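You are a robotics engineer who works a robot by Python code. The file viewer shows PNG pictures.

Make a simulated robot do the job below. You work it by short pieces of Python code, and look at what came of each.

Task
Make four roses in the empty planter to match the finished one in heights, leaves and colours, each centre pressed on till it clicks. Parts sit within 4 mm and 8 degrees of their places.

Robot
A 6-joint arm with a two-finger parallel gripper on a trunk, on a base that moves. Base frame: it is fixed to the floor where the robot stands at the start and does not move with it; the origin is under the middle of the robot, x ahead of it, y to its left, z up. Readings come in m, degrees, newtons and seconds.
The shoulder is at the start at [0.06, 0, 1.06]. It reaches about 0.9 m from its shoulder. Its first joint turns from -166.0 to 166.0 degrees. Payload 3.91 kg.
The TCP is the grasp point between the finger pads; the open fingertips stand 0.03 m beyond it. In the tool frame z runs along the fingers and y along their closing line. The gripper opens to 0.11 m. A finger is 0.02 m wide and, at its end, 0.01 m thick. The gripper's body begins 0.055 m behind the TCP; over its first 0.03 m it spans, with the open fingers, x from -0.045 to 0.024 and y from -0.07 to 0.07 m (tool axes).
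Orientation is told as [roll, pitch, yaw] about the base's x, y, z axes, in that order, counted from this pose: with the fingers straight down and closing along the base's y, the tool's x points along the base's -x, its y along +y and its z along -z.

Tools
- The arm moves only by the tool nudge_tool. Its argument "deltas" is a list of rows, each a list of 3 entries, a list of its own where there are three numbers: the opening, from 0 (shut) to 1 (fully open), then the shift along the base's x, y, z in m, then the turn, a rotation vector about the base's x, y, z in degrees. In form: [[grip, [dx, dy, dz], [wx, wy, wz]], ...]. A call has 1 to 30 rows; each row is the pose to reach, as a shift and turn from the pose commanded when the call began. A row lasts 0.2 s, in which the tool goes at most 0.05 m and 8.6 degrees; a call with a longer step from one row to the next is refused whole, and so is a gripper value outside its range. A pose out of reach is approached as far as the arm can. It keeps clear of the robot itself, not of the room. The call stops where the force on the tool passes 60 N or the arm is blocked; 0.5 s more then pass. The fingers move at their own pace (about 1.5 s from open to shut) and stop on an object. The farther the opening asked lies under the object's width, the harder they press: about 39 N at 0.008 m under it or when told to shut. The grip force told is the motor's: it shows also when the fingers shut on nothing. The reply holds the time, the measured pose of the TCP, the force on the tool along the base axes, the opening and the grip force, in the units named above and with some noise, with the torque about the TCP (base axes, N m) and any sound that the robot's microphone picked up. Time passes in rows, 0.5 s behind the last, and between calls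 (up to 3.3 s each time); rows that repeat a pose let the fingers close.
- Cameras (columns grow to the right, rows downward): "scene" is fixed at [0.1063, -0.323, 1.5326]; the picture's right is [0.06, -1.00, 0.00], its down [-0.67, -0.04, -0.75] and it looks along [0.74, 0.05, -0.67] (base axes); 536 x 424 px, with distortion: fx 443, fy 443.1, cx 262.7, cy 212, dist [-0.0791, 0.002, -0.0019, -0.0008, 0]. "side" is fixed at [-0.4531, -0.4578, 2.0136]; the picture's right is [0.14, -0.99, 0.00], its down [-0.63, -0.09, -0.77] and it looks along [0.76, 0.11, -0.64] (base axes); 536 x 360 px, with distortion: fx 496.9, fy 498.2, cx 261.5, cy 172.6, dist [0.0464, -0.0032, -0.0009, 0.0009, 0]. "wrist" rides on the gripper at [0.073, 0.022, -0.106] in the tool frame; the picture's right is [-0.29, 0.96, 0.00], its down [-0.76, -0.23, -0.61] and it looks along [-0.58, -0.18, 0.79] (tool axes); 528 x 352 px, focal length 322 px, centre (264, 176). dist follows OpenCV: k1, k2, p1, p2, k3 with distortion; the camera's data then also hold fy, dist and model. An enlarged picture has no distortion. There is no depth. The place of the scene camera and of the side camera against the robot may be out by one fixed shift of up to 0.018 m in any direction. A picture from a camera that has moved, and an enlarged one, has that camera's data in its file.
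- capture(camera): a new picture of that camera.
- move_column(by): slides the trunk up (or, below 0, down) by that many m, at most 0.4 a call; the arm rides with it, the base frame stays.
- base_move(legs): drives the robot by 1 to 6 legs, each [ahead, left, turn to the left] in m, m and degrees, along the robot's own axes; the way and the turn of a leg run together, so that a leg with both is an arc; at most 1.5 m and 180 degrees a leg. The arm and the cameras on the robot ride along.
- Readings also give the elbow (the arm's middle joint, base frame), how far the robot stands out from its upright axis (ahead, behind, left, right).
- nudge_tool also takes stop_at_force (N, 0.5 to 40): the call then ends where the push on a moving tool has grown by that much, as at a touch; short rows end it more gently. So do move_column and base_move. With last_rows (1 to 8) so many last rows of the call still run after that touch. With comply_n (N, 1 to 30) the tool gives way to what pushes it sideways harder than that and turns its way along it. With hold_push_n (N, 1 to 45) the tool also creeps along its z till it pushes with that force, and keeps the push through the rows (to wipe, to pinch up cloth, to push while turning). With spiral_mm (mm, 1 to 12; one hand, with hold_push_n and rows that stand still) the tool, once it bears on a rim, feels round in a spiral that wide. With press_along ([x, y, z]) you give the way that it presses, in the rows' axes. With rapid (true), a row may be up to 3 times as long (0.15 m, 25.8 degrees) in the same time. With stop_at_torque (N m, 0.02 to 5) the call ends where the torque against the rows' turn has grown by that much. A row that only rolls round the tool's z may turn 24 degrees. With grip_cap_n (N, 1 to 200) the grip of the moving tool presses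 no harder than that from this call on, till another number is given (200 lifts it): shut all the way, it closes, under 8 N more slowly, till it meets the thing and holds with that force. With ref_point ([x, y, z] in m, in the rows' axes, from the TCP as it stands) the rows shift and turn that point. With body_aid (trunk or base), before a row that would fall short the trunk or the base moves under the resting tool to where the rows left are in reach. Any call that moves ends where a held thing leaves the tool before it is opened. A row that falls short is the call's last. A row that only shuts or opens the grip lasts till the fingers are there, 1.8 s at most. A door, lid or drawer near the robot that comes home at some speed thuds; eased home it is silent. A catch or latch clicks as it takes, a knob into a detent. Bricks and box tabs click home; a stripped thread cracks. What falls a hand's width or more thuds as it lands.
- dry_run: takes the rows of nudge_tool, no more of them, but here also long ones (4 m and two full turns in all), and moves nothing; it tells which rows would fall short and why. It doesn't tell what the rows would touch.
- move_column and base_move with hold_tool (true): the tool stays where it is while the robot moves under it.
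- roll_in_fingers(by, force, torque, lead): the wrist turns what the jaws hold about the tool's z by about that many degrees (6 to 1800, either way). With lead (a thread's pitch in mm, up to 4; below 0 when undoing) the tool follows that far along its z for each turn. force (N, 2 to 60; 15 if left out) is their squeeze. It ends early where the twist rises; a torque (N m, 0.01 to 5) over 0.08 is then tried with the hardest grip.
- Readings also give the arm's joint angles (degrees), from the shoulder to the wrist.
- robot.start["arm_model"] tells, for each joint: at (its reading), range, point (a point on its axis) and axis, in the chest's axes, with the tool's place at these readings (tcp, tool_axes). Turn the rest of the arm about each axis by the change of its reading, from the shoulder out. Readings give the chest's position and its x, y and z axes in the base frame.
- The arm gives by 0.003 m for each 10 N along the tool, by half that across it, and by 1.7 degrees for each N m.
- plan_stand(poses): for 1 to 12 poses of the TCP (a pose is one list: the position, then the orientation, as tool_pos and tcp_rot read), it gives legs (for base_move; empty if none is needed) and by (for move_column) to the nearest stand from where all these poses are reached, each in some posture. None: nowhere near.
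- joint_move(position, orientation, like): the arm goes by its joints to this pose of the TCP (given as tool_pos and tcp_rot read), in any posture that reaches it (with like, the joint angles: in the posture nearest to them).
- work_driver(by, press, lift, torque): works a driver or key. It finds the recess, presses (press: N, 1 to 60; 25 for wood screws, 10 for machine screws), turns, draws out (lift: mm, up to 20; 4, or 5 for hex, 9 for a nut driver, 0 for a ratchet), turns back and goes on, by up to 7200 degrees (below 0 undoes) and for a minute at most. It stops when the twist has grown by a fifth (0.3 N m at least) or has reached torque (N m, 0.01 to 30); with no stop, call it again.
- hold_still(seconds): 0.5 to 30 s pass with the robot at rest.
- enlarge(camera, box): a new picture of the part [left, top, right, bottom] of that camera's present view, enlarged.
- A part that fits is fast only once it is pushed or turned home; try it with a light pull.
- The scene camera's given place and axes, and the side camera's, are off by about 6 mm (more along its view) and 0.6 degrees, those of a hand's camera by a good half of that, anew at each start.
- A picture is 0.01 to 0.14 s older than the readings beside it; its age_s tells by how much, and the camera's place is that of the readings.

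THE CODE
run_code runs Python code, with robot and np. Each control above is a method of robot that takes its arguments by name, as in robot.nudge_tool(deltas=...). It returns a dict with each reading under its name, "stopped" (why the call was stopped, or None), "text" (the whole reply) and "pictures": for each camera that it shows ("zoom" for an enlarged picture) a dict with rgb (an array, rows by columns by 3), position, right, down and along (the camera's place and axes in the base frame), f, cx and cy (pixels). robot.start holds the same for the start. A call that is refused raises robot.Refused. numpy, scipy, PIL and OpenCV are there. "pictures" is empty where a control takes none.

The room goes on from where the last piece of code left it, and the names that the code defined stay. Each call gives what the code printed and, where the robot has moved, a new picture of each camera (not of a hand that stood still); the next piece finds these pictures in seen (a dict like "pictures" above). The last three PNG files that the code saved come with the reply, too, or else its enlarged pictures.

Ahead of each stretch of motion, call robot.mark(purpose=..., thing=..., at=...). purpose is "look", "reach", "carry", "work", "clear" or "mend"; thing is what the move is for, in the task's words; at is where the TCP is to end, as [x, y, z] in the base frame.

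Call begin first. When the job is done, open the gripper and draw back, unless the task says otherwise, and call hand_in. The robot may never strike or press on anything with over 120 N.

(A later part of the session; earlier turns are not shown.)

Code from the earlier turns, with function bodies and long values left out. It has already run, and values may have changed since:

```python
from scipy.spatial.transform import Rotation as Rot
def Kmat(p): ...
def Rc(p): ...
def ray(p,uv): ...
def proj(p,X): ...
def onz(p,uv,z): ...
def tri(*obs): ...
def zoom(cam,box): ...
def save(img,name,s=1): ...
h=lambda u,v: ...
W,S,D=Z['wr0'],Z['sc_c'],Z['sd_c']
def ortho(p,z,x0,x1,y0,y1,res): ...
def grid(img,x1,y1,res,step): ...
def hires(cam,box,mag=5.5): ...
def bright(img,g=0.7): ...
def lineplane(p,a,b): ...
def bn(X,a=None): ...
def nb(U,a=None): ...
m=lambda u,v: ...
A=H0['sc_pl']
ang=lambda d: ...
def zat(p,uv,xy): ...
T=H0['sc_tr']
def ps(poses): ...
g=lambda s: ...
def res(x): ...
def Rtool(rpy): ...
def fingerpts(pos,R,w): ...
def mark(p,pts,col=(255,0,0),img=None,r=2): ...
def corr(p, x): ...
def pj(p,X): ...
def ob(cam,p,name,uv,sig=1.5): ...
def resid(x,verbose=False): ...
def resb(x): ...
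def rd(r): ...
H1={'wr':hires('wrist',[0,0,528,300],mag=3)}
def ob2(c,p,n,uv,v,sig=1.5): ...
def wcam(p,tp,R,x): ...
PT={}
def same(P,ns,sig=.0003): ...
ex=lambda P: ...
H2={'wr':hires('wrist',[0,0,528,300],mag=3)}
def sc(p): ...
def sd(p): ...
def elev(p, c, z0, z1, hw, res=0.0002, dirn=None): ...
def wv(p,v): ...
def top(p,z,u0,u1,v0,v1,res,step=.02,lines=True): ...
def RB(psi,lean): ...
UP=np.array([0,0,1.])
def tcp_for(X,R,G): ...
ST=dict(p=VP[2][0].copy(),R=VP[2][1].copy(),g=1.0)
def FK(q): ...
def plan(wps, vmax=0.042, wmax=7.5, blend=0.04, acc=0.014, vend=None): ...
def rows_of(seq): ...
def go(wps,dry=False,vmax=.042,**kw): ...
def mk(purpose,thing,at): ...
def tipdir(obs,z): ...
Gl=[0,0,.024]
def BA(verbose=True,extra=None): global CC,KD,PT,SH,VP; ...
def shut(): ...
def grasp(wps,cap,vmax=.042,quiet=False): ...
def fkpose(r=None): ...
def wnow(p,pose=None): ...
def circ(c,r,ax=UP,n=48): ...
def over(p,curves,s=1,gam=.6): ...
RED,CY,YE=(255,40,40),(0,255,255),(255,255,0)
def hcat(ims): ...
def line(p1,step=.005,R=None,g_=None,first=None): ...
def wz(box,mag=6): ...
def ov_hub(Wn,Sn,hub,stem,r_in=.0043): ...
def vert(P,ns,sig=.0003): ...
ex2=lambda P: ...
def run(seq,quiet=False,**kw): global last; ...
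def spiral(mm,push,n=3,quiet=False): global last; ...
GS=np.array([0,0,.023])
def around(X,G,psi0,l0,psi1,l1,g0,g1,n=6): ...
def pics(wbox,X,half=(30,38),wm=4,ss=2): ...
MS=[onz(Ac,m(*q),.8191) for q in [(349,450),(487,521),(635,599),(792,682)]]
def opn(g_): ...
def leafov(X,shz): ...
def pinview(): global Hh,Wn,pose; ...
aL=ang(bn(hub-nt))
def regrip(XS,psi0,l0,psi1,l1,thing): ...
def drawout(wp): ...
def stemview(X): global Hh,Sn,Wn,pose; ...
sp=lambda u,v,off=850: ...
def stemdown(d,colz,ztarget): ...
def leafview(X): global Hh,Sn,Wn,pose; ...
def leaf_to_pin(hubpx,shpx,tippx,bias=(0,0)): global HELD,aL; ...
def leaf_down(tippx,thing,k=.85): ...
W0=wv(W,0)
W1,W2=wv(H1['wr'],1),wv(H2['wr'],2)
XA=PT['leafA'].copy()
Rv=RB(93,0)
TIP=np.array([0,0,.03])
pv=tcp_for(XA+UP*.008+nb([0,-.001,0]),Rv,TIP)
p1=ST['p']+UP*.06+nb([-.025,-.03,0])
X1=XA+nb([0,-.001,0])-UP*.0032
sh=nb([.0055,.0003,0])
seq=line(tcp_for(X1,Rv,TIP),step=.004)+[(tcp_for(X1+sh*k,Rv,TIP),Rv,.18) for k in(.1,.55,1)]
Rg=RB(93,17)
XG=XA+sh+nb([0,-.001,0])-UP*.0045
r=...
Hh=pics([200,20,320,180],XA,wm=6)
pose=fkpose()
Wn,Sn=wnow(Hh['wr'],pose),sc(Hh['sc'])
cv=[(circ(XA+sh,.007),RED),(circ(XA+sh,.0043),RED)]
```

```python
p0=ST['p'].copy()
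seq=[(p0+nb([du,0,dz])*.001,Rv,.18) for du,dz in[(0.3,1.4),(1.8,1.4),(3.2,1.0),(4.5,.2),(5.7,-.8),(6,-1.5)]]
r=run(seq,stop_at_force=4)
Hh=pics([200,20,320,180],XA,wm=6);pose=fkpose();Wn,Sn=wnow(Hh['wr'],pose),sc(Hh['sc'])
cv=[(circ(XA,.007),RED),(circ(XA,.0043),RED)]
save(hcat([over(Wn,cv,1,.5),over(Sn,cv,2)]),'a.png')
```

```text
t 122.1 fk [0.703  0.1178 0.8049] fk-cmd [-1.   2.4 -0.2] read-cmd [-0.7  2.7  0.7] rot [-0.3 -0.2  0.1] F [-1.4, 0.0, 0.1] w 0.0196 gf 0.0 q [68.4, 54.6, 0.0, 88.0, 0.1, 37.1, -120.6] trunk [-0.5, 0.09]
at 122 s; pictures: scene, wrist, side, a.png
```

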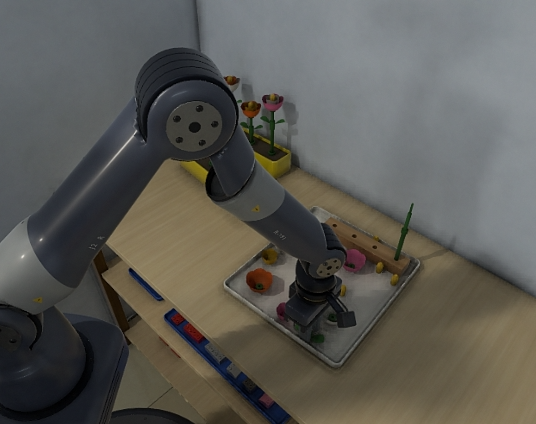

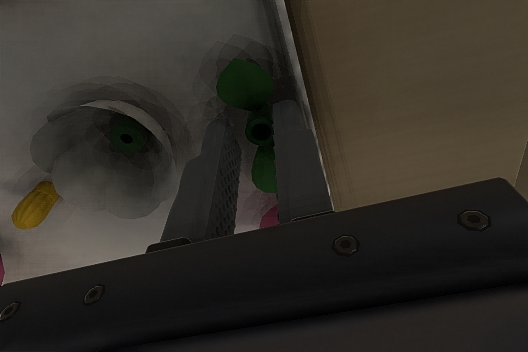

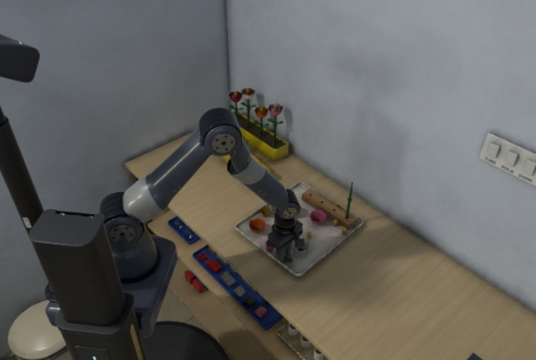

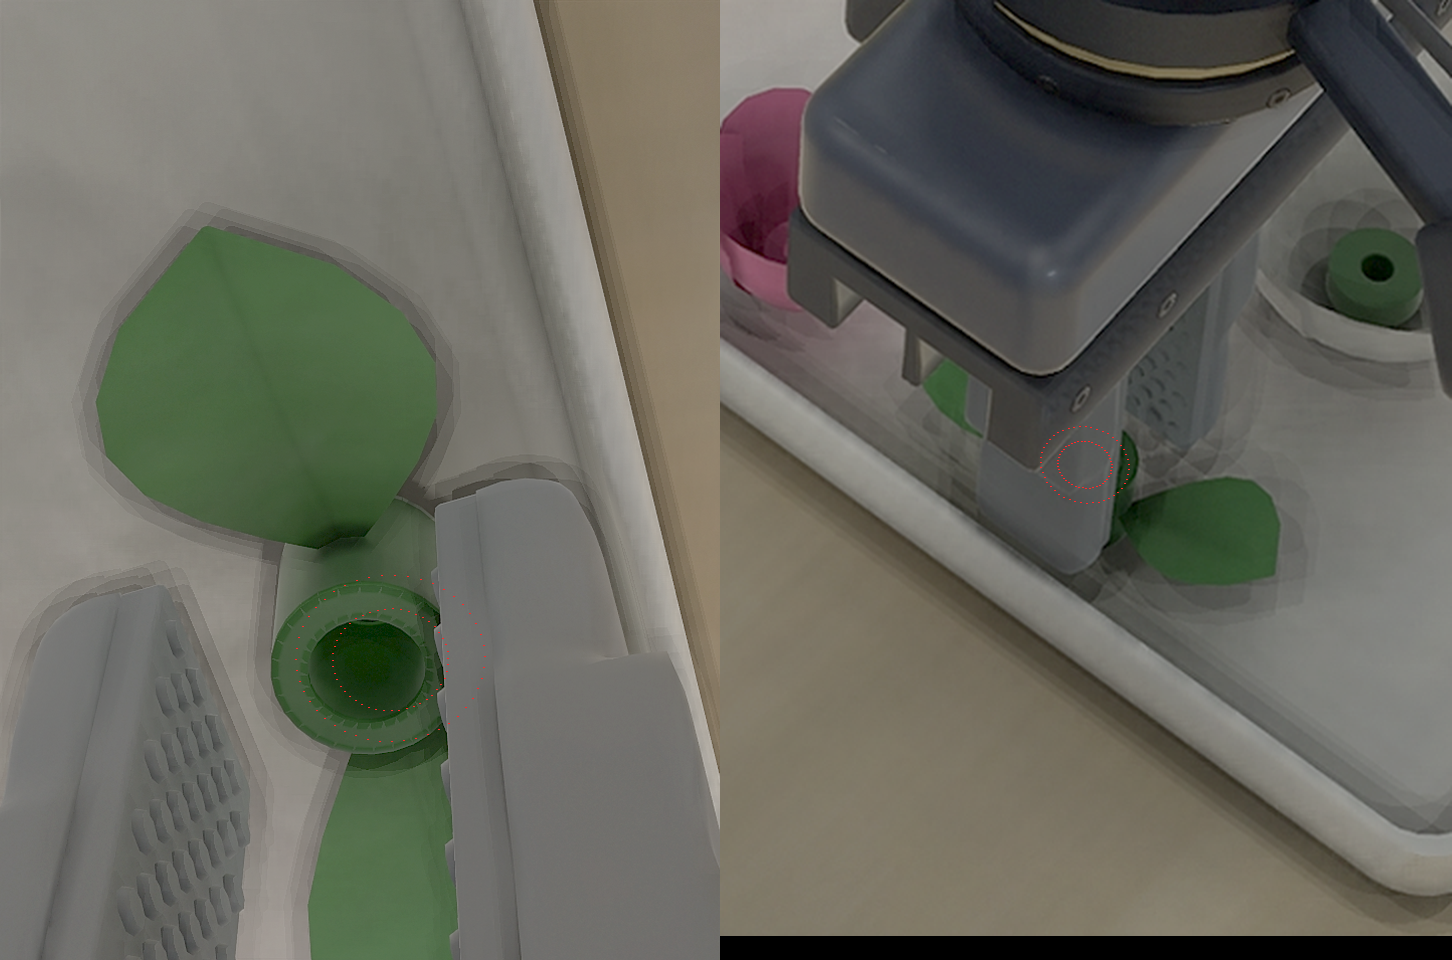

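```python
tipnow=ST['p']+ST['R']@TIP
XG=np.r_[tipnow[:2],XA[2]-.004]+nb([0,-.001,0]);z0=(ST['p']+ST['R']@Gl)[2]
seq=[]
for k in (.15,.4,.7,.9,1):
    R_=RB(93,17*k);seq.append((tcp_for(XG+UP*(z0-XG[2])*(1-k),R_,Gl),R_,.18))
r=run(seq,stop_at_force=4)
if not r['stopped']:
    r=run(shut(),grip_cap_n=20)
pg=ST['p'].copy();VG=fkpose()
Hh=pics([200,20,320,180],XA,wm=6);pose=fkpose();Wn,Sn=wnow(Hh['wr'],pose),sc(Hh['sc'])
Xh=np.r_[(pose[0]+pose[1]@Gl)[:2],XA[2]]
cv=[(circ(Xh,.007),RED),(circ(Xh,.0043),RED)]
save(hcat([over(Wn,cv,1,.5),over(Sn,cv,2)]),'a.png')
```

```text
t 123.5 fk [0.704  0.109  0.7995] fk-cmd [-0.4  1.5  0.8] read-cmd [-0.2  1.6  0.5] rot [-0.2 -0.1  0.1] F [-0.5, 0.3, -0.5] w 0.0196 gf 0.0 q [75.2, 59.9, 0.0, 78.9, 17.1, 52.7, -139.1] trunk [-0.5, 0.09]
t 124.6 fk [0.704  0.1079 0.7989] fk-cmd [-0.5  0.5  0.2] read-cmd [0.2 1.3 0.2] rot [-0.  -0.1  0.1] F [-0.2, -1.0, -0.1] w 0.0136 gf 19.4 q [75.3, 60.1, 0.0, 78.6, 17.0, 53.0, -139.1] trunk [-0.5, 0.09]
['mean force: [0.23, -0.14, -0.16]']
at 125 s; pictures: scene, wrist, side, a.png
```

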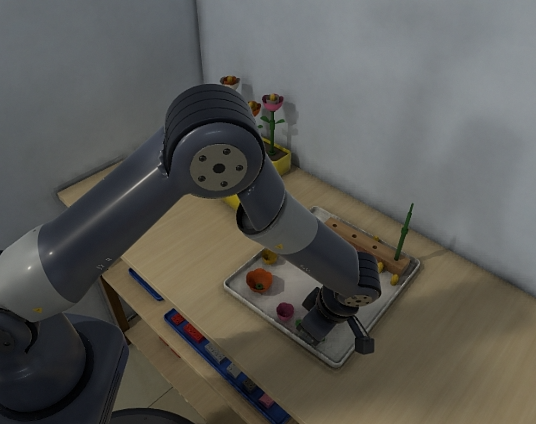

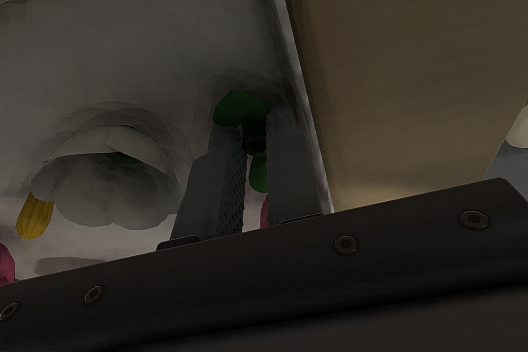

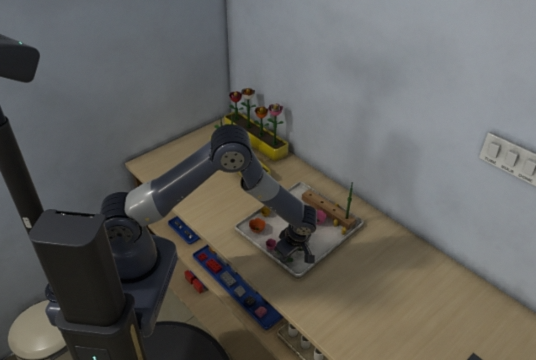

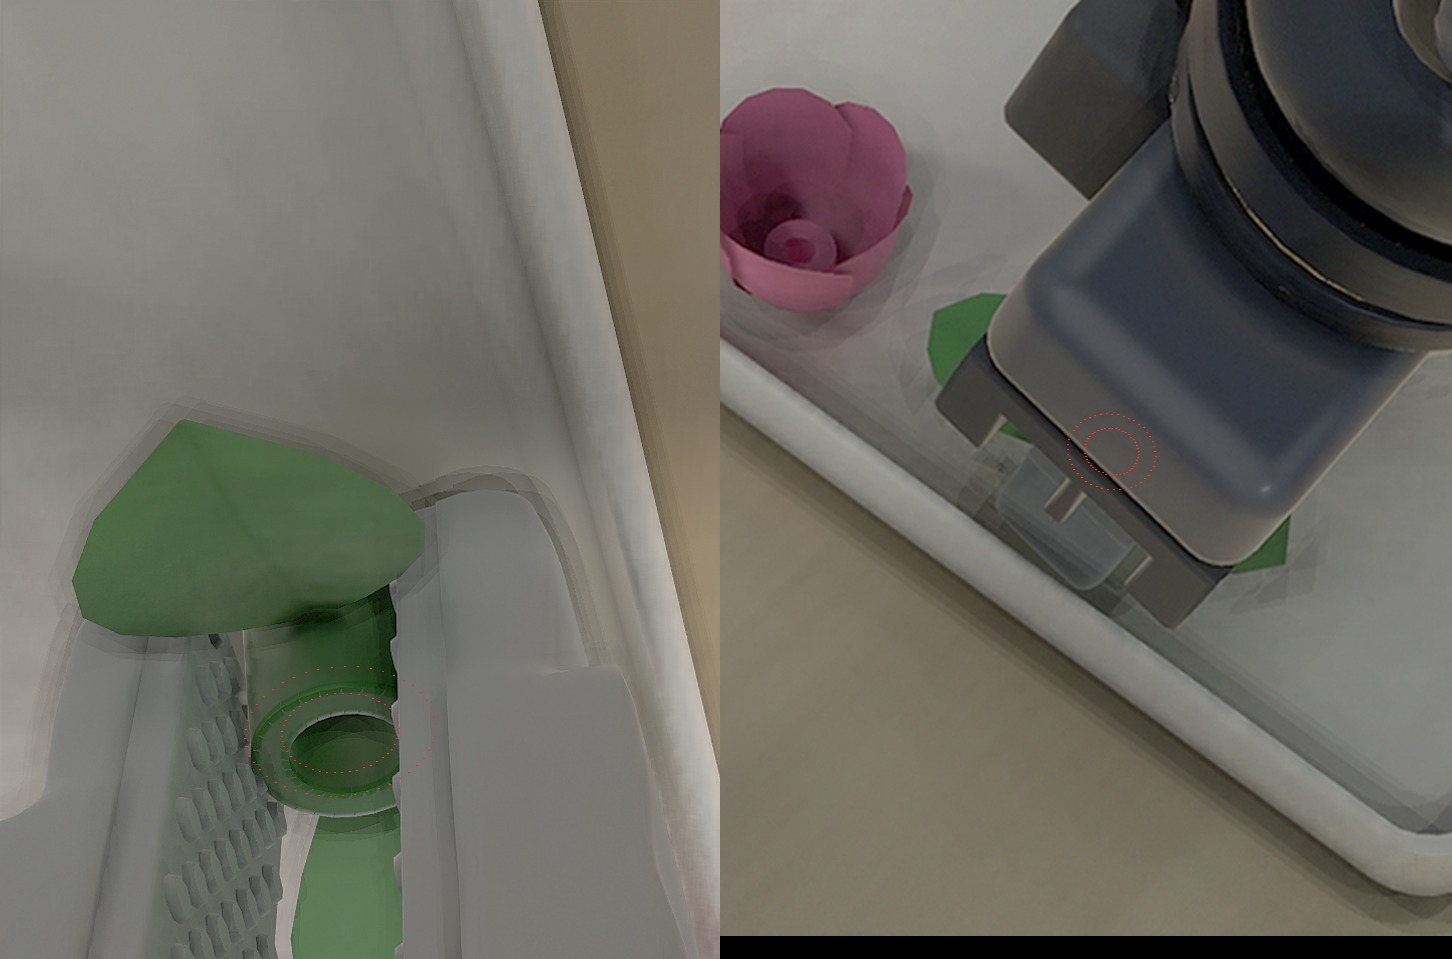

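```python
HELD=VG[1].T@(onz(Wn,(346,752),XA[2])-VG[0]);print(HELD)
Ri=RB(12,17);SHZ=.9291;S4=np.r_[PT['hole4'][:2],SHZ+.026]
pi_=tcp_for(S4+UP*(.016+.004)+nb([.0015,0,0]),Ri,HELD)
mk('carry','leaves onto the second tall stem',pi_-UP*.076)
wp=[(pg+UP*.06,Rg,0,.03),(pi_+UP*.022+nb([-.07,0,0]),RB(20,17),0,.05),(pi_+UP*.016,Ri,0,.014),(pi_,Ri,0)]
go(wp,dry=True);r=go(wp);leafview(S4)
```

```text
[-0.0031 -0.0002  0.021 ]
18 every row is in reach
t 128.7 fk [0.9649 0.0927 0.9938] fk-cmd [-1.3  0.8 -0.5] read-cmd [-0.3  1.5 -0.7] rot [-0.3  0.  -0.2] F [0.1, 0.6, -0.2] w 0.0136 gf 18.8 q [63.1, 67.5, 0.0, 23.7, 9.6, 74.5, -35.4] trunk [-0.5, 0.09]
at 129 s; pictures: scene, wrist, side, a.png
```

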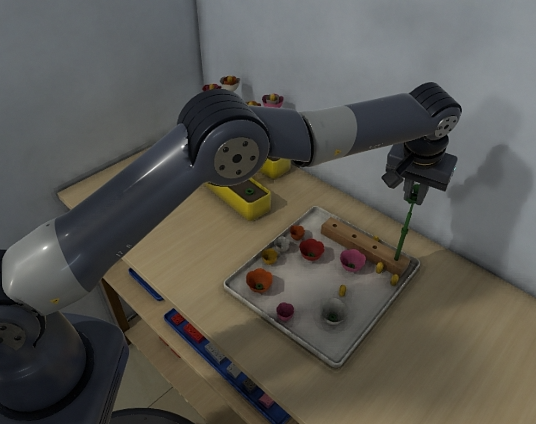

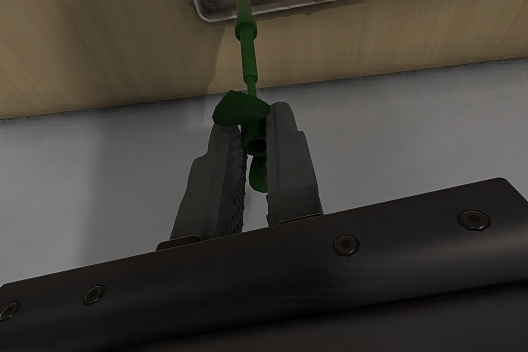

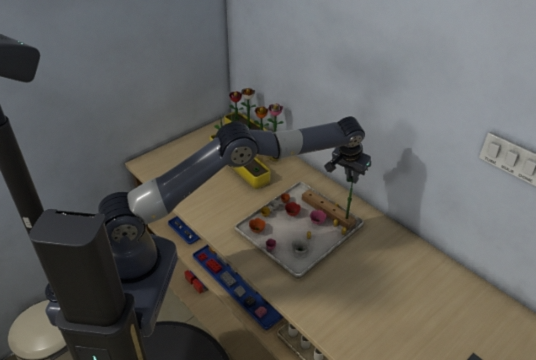

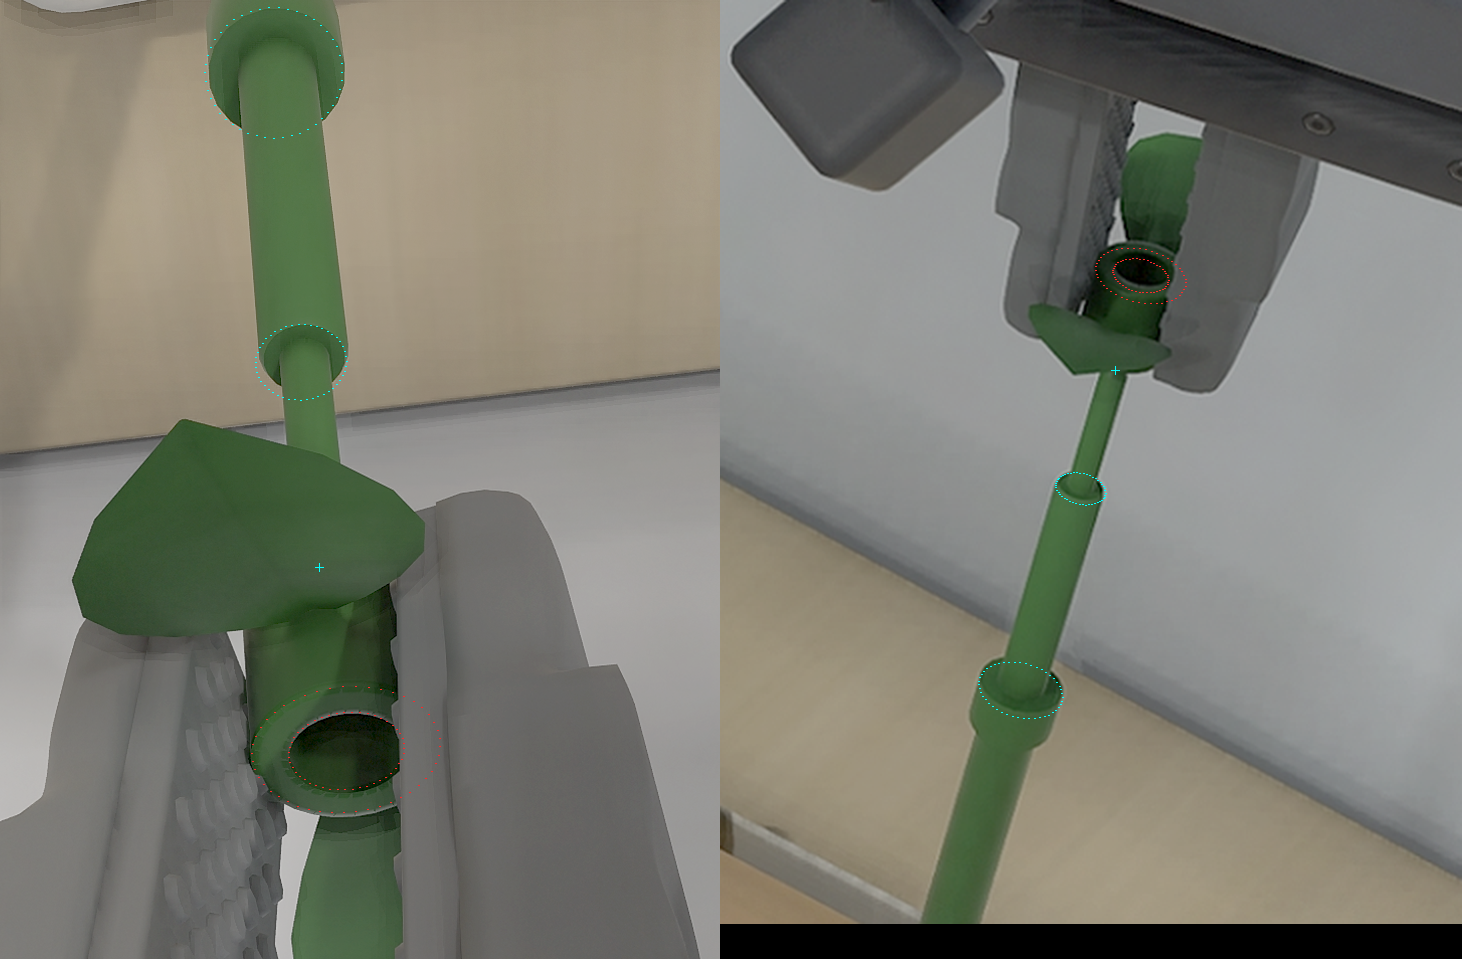

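```python
leaf_to_pin((346,752),(303,361),(184,419),bias=(-.0006,0))
```

```text
[0.9739 0.0943 0.9747] [0.9735 0.0939 0.9291] [ -0.4283  -0.4105 -45.5694]
leaf dir 11.04659609058515 0.03498513900888855
t 131.2 fk [0.9641 0.093  0.969 ] fk-cmd [-1.1  1.5  1.3] read-cmd [-1.5  2.   0.8] rot [-0.5 -0.  -0. ] F [0.0, -0.2, 0.7] w 0.0136 gf 19.0 q [63.1, 68.1, 0.0, 26.8, 9.8, 70.7, -36.2] trunk [-0.5, 0.09]
hub [0.9732 0.0946 0.9499]
at 131 s; pictures: scene, wrist, side, a.png
```

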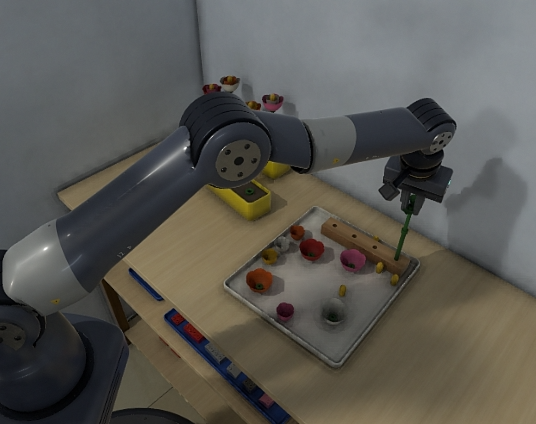

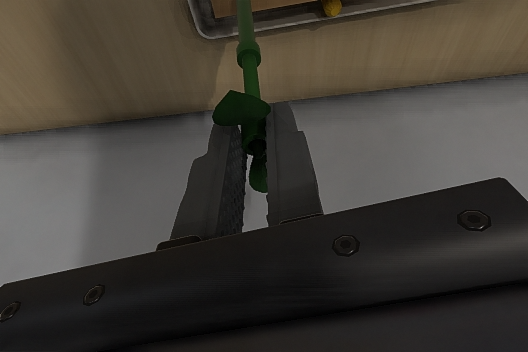

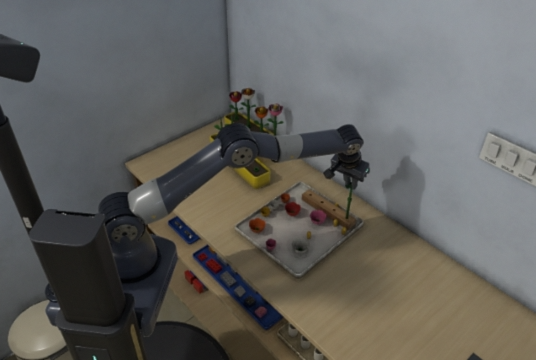

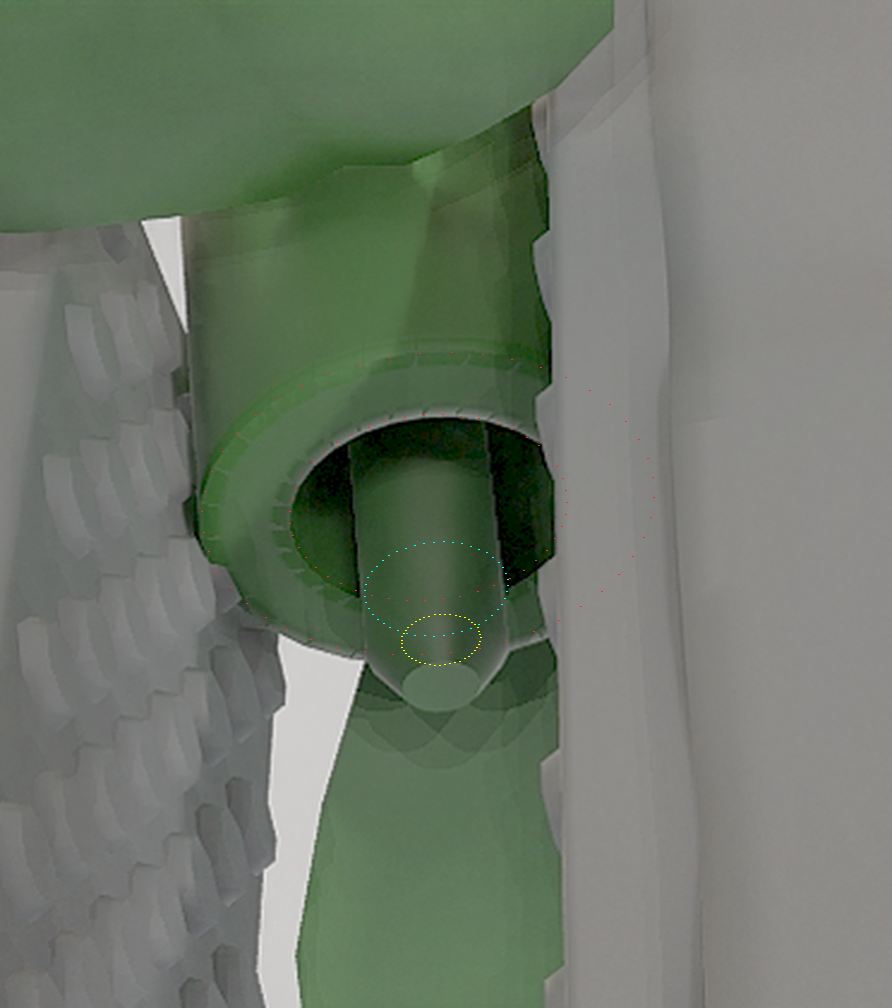

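```python
H7=pics([200,0,360,170],S4+UP*.03,half=(45,50),wm=6);W7,S7=wnow(H7['wr'],pose),sc(H7['sc'])
cv=leafov(S4,SHZ)+[(PT['c4'],CY)]+[(pose[0]+pose[1]@PT[n],YE) for n in['T:s+in','T:s-in','T:s-out','T:s+out']]
save(hcat([over(W7,cv,1,.5)[:,150:],over(S7,cv,2)[:1020]]),'a.png')
```

```text
at 131 s; pictures: a.png
```

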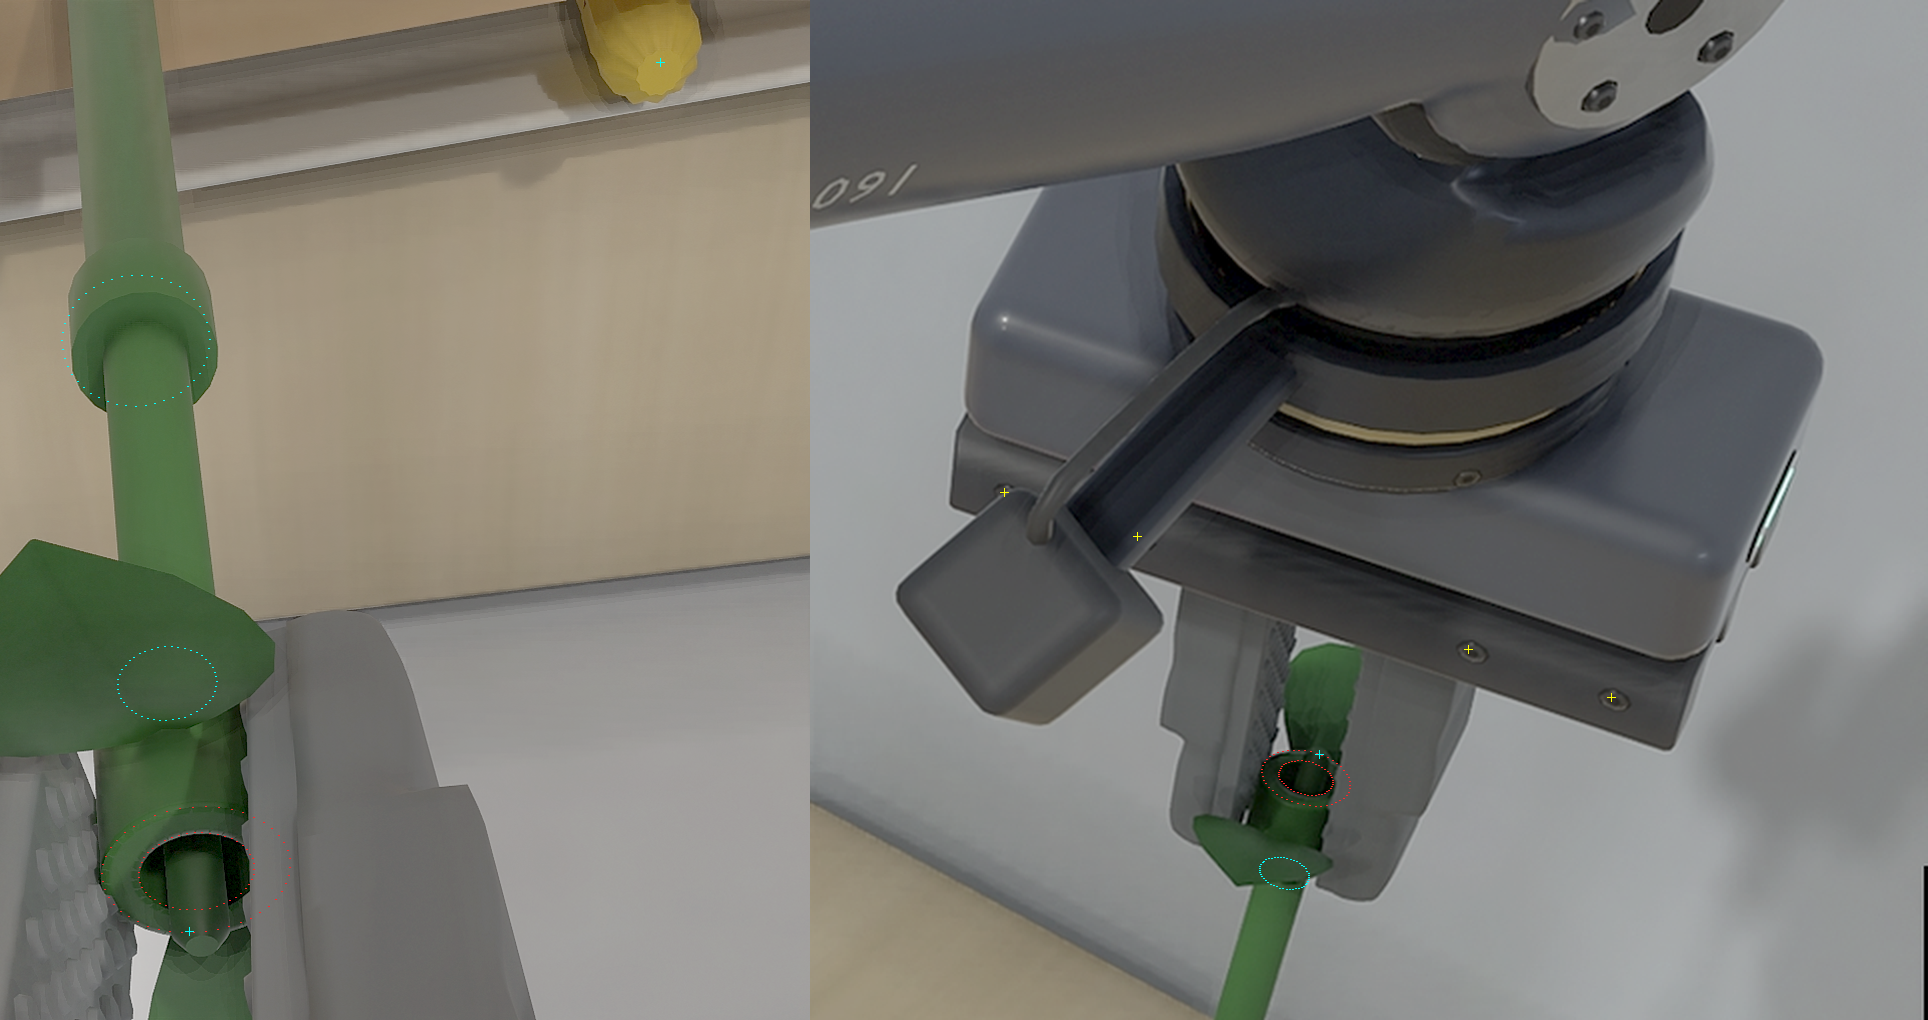

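```python
r=leaf_down((441,687),'second tall stem',k=.75)
hub=pose[0]+pose[1]@HELD
if hub[2]<.902:
    XS=np.r_[(S4-(pose[0]-ST['p'])*.5)[:2],.9197]
    pgs,Rk=regrip(XS,12,17,-45,20,'second tall stem');VG=fkpose()
    Rp=Rot.from_euler('z',112-aL,degrees=True).as_matrix()@Rk
    Xp=np.r_[PT['sock4'][:2],.980];pp=tcp_for(Xp+nb([-.0005,-.0005,0]),Rp,GS)
    mk('carry','second tall stem with its leaves',pp-UP*.043)
    r=drawout([(pgs+UP*.085,Rk,0,.04),(pp+UP*.025+nb([-.003,-.05,0]),Rp,0,.03),(pp+UP*.015,Rp,0,.012),(pp,Rp,0)])
    stemview(Xp-UP*.085)
```

```text
[ 1.682  -0.1394  0.    ]
t 134.6 fk [0.9656 0.0915 0.9178] fk-cmd [-1.2  0.1  2.1] read-cmd [-0.2  0.3  1.5] rot [-0.4 -0.1 -0.1] F [1.0, 0.4, 4.4] w 0.0136 gf 18.4 q [63.2, 71.5, 0.0, 28.9, 10.3, 65.3, -37.3] trunk [-0.5, 0.09]
hub [0.9747 0.0931 0.8987]
t 139.2 fk [0.968  0.099  0.9415] fk-cmd [-0.7 -0.2  0.2] read-cmd [ 0.2  1.5 -0.7] rot [ 0.1  0.3 -0.2] F [0.4, -0.4, -0.1] w 0.0067 gf 33.9 q [57.1, 67.9, 0.0, 32.5, -11.0, 62.6, 32.7] trunk [-0.5, 0.09]
['mean force: [-0.01, -0.07, 0.16]']
t 145.5 fk [0.8854 0.4675 1.0021] fk-cmd [-0.6 -0.2  0.5] read-cmd [-0.4  1.5  1.1] rot [-0.1  0.  -0.4] F [-0.2, -0.1, -1.2] w 0.0067 gf 33.6 q [32.7, 47.4, 0.0, 60.8, 16.9, 59.0, -54.4] trunk [-0.5, 0.09]
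at 146 s; pictures: scene, wrist, side, a.png
```

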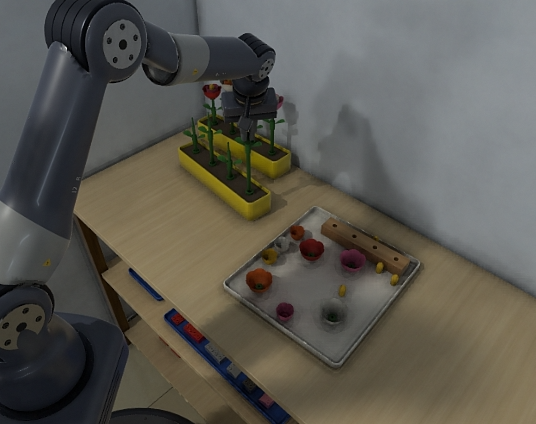

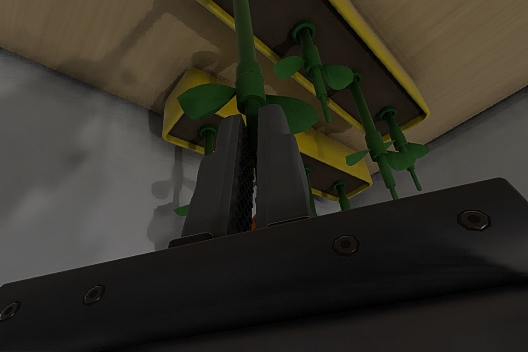

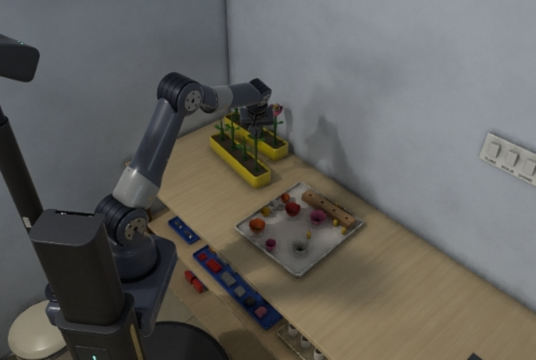

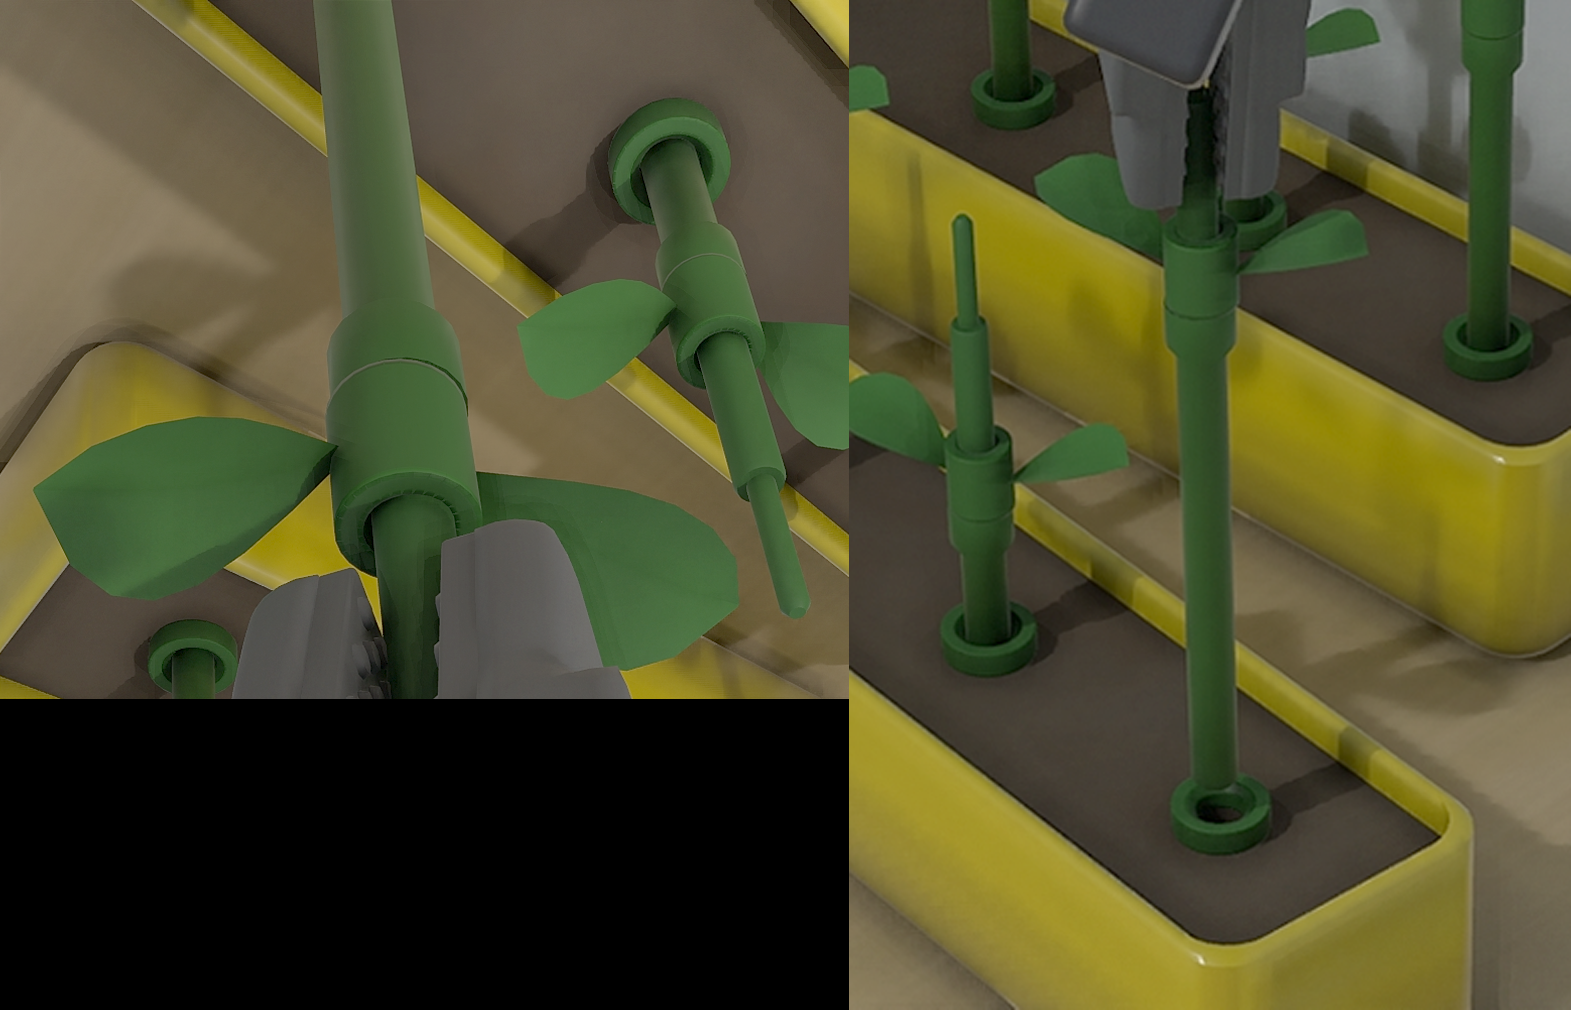

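```python
G_=pose[0]+pose[1]@GS;colz=G_[2]-((VG[0]+VG[1]@GS)[2]-.8828);print('G',bn(G_),'colz',colz)
l1=onz(Wn,(33,489),colz+.019);l2=onz(Wn,(738,605),colz+.019);print('leaves',ang(bn(l2-l1)),np.linalg.norm(l2-l1))
print('collar wrist',bn(onz(Wn,(398,415),colz)),'scene',bn(onz(Sn,sp(1201,302),colz)))
print('sock3 wrist',bn(onz(Wn,(668,170),.8185)),'scene',bn(onz(Sn,sp(988,630),.8185)),bn(PT['sock3']))
so=onz(Sn,sp(1220,805),.8185);f_=onz(Sn,sp(1216,778),colz-.117);print('sock4',bn(so),'foot',bn(f_),bn(so-f_)*1000)
d=np.r_[(so-f_)[:2],0]*.8;assert np.linalg.norm(d)<.004
r=stemdown(d,colz,.9015)
Hh=pics([180,0,330,220],Xp-UP*.10,half=(30,42))
save(hcat([elev(sc(Hh['sc']),PT['sock4'],.80,.95,.04,res=.0002),elev(sc(A),MS[3],.80,.95,.04,res=.0002)]),'a.png')
```

```text
G [0.8899 0.474  0.9805] colz 0.9433810617996721
leaves 111.37972866513853 0.07028522623678309
collar wrist [0.8908 0.4746 0.9434] scene [0.8905 0.4758 0.9434]
sock3 wrist [0.899  0.5528 0.8185] scene [0.8974 0.5538 0.8185] [0.898  0.5545 0.8185]
sock4 [0.8906 0.4744 0.8185] foot [0.8895 0.4743 0.8264] [ 1.0072  0.0851 -7.8811]
STOPPED stopped in row 14: the force on the tool changed by as much as was asked; the commanded pose now lies on the row's line, as far along as the tool got
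t 148.9 fk [0.8881 0.4678 0.959 ] fk-cmd [1.3 0.1 0. ] read-cmd [1.4 2.  0.5] rot [-0.2 -0.  -0.4] F [0.3, 0.6, 0.3] w 0.0067 gf 34.7 q [32.7, 50.9, 0.0, 62.5, 17.9, 54.0, -56.3] trunk [-0.5, 0.09]
collar z 0.9002421348629908
at 149 s; pictures: scene, wrist, side, a.png
```

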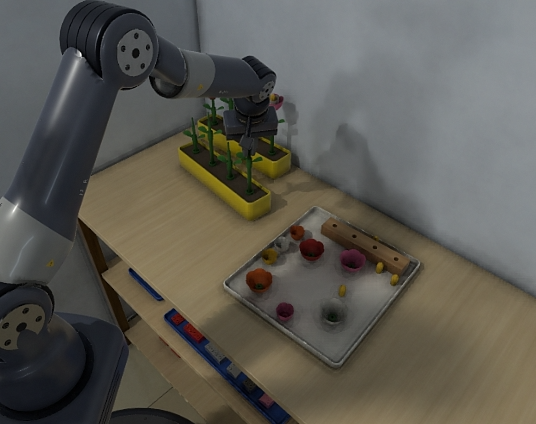

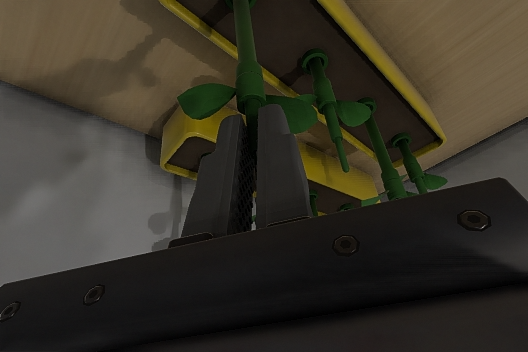

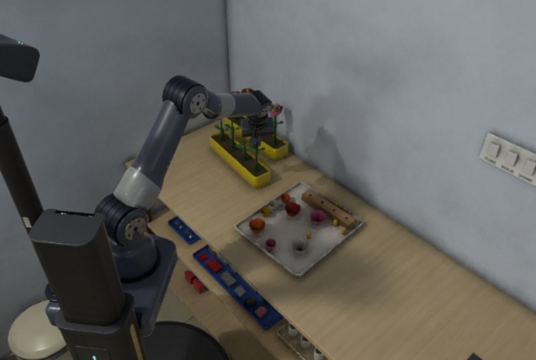

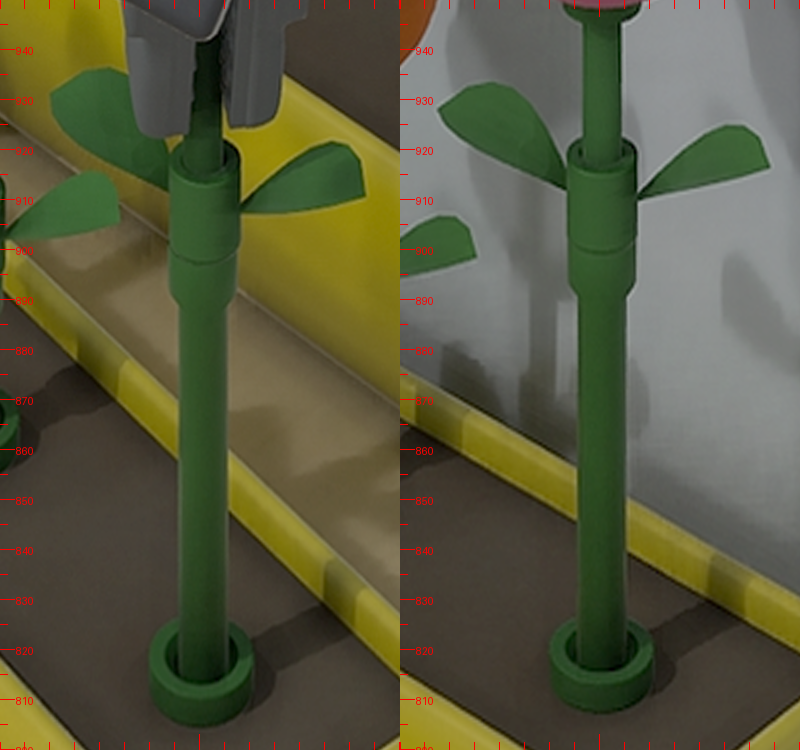

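```python
GC=np.array([0,0,.021]);FLOOR=.7637
COL={1:.851,2:.901,3:.851,4:.901};SHO={k:v+.0467 for k,v in COL.items()};TOP={k:v+.026 for k,v in SHO.items()}
mk('clear','second tall stem',ST['p']+UP*.06);opn(.28)
XO=PT['Ored'].copy();Rg=RB(-20,15);pg=tcp_for(np.r_[XO[:2],FLOOR+.030],Rg,GC)
p1=ST['p']+UP*.06+nb([-.02,-.035,0])
mk('reach','red outer cup',pg)
r=grasp([(p1,ST['R'].copy(),.28,.03),(pg+UP*.13+nb([0,.03,0]),Rg,.62,.07),(pg+UP*.05,Rg,.63,.03),(pg,Rg,.63)],12)
def cupview(X,rad,hubr,box=[170,20,345,200]):
    global Hh,pose,Wn,Sn,VG
    Hh=pics(box,X+UP*.01,half=(28,30),wm=5);pose=VG=fkpose();Wn,Sn=wnow(Hh['wr'],pose),sc(Hh['sc'])
    cv=[(circ(X,hubr),CY),(circ(X,.0026),CY)]
    save(hcat([over(Wn,cv,1,.5),over(Sn,cv,2.4)]),'a.png')
cupview(XO,.028,.008)
```

```text
t 155.5 fk [0.8591 0.2506 0.814 ] fk-cmd [-0.4  0.6  0. ] read-cmd [1.1 1.7 0. ] rot [ 0.   0.1 -0.2] F [0.7, -0.1, 0.3] w 0.0534 gf 11.2 q [47.7, 59.9, 0.0, 74.4, -6.8, 31.4, 18.8] trunk [-0.5, 0.09]
['mean force: [0.16, -0.19, 0.02]']
at 155 s; pictures: scene, wrist, side, a.png
```

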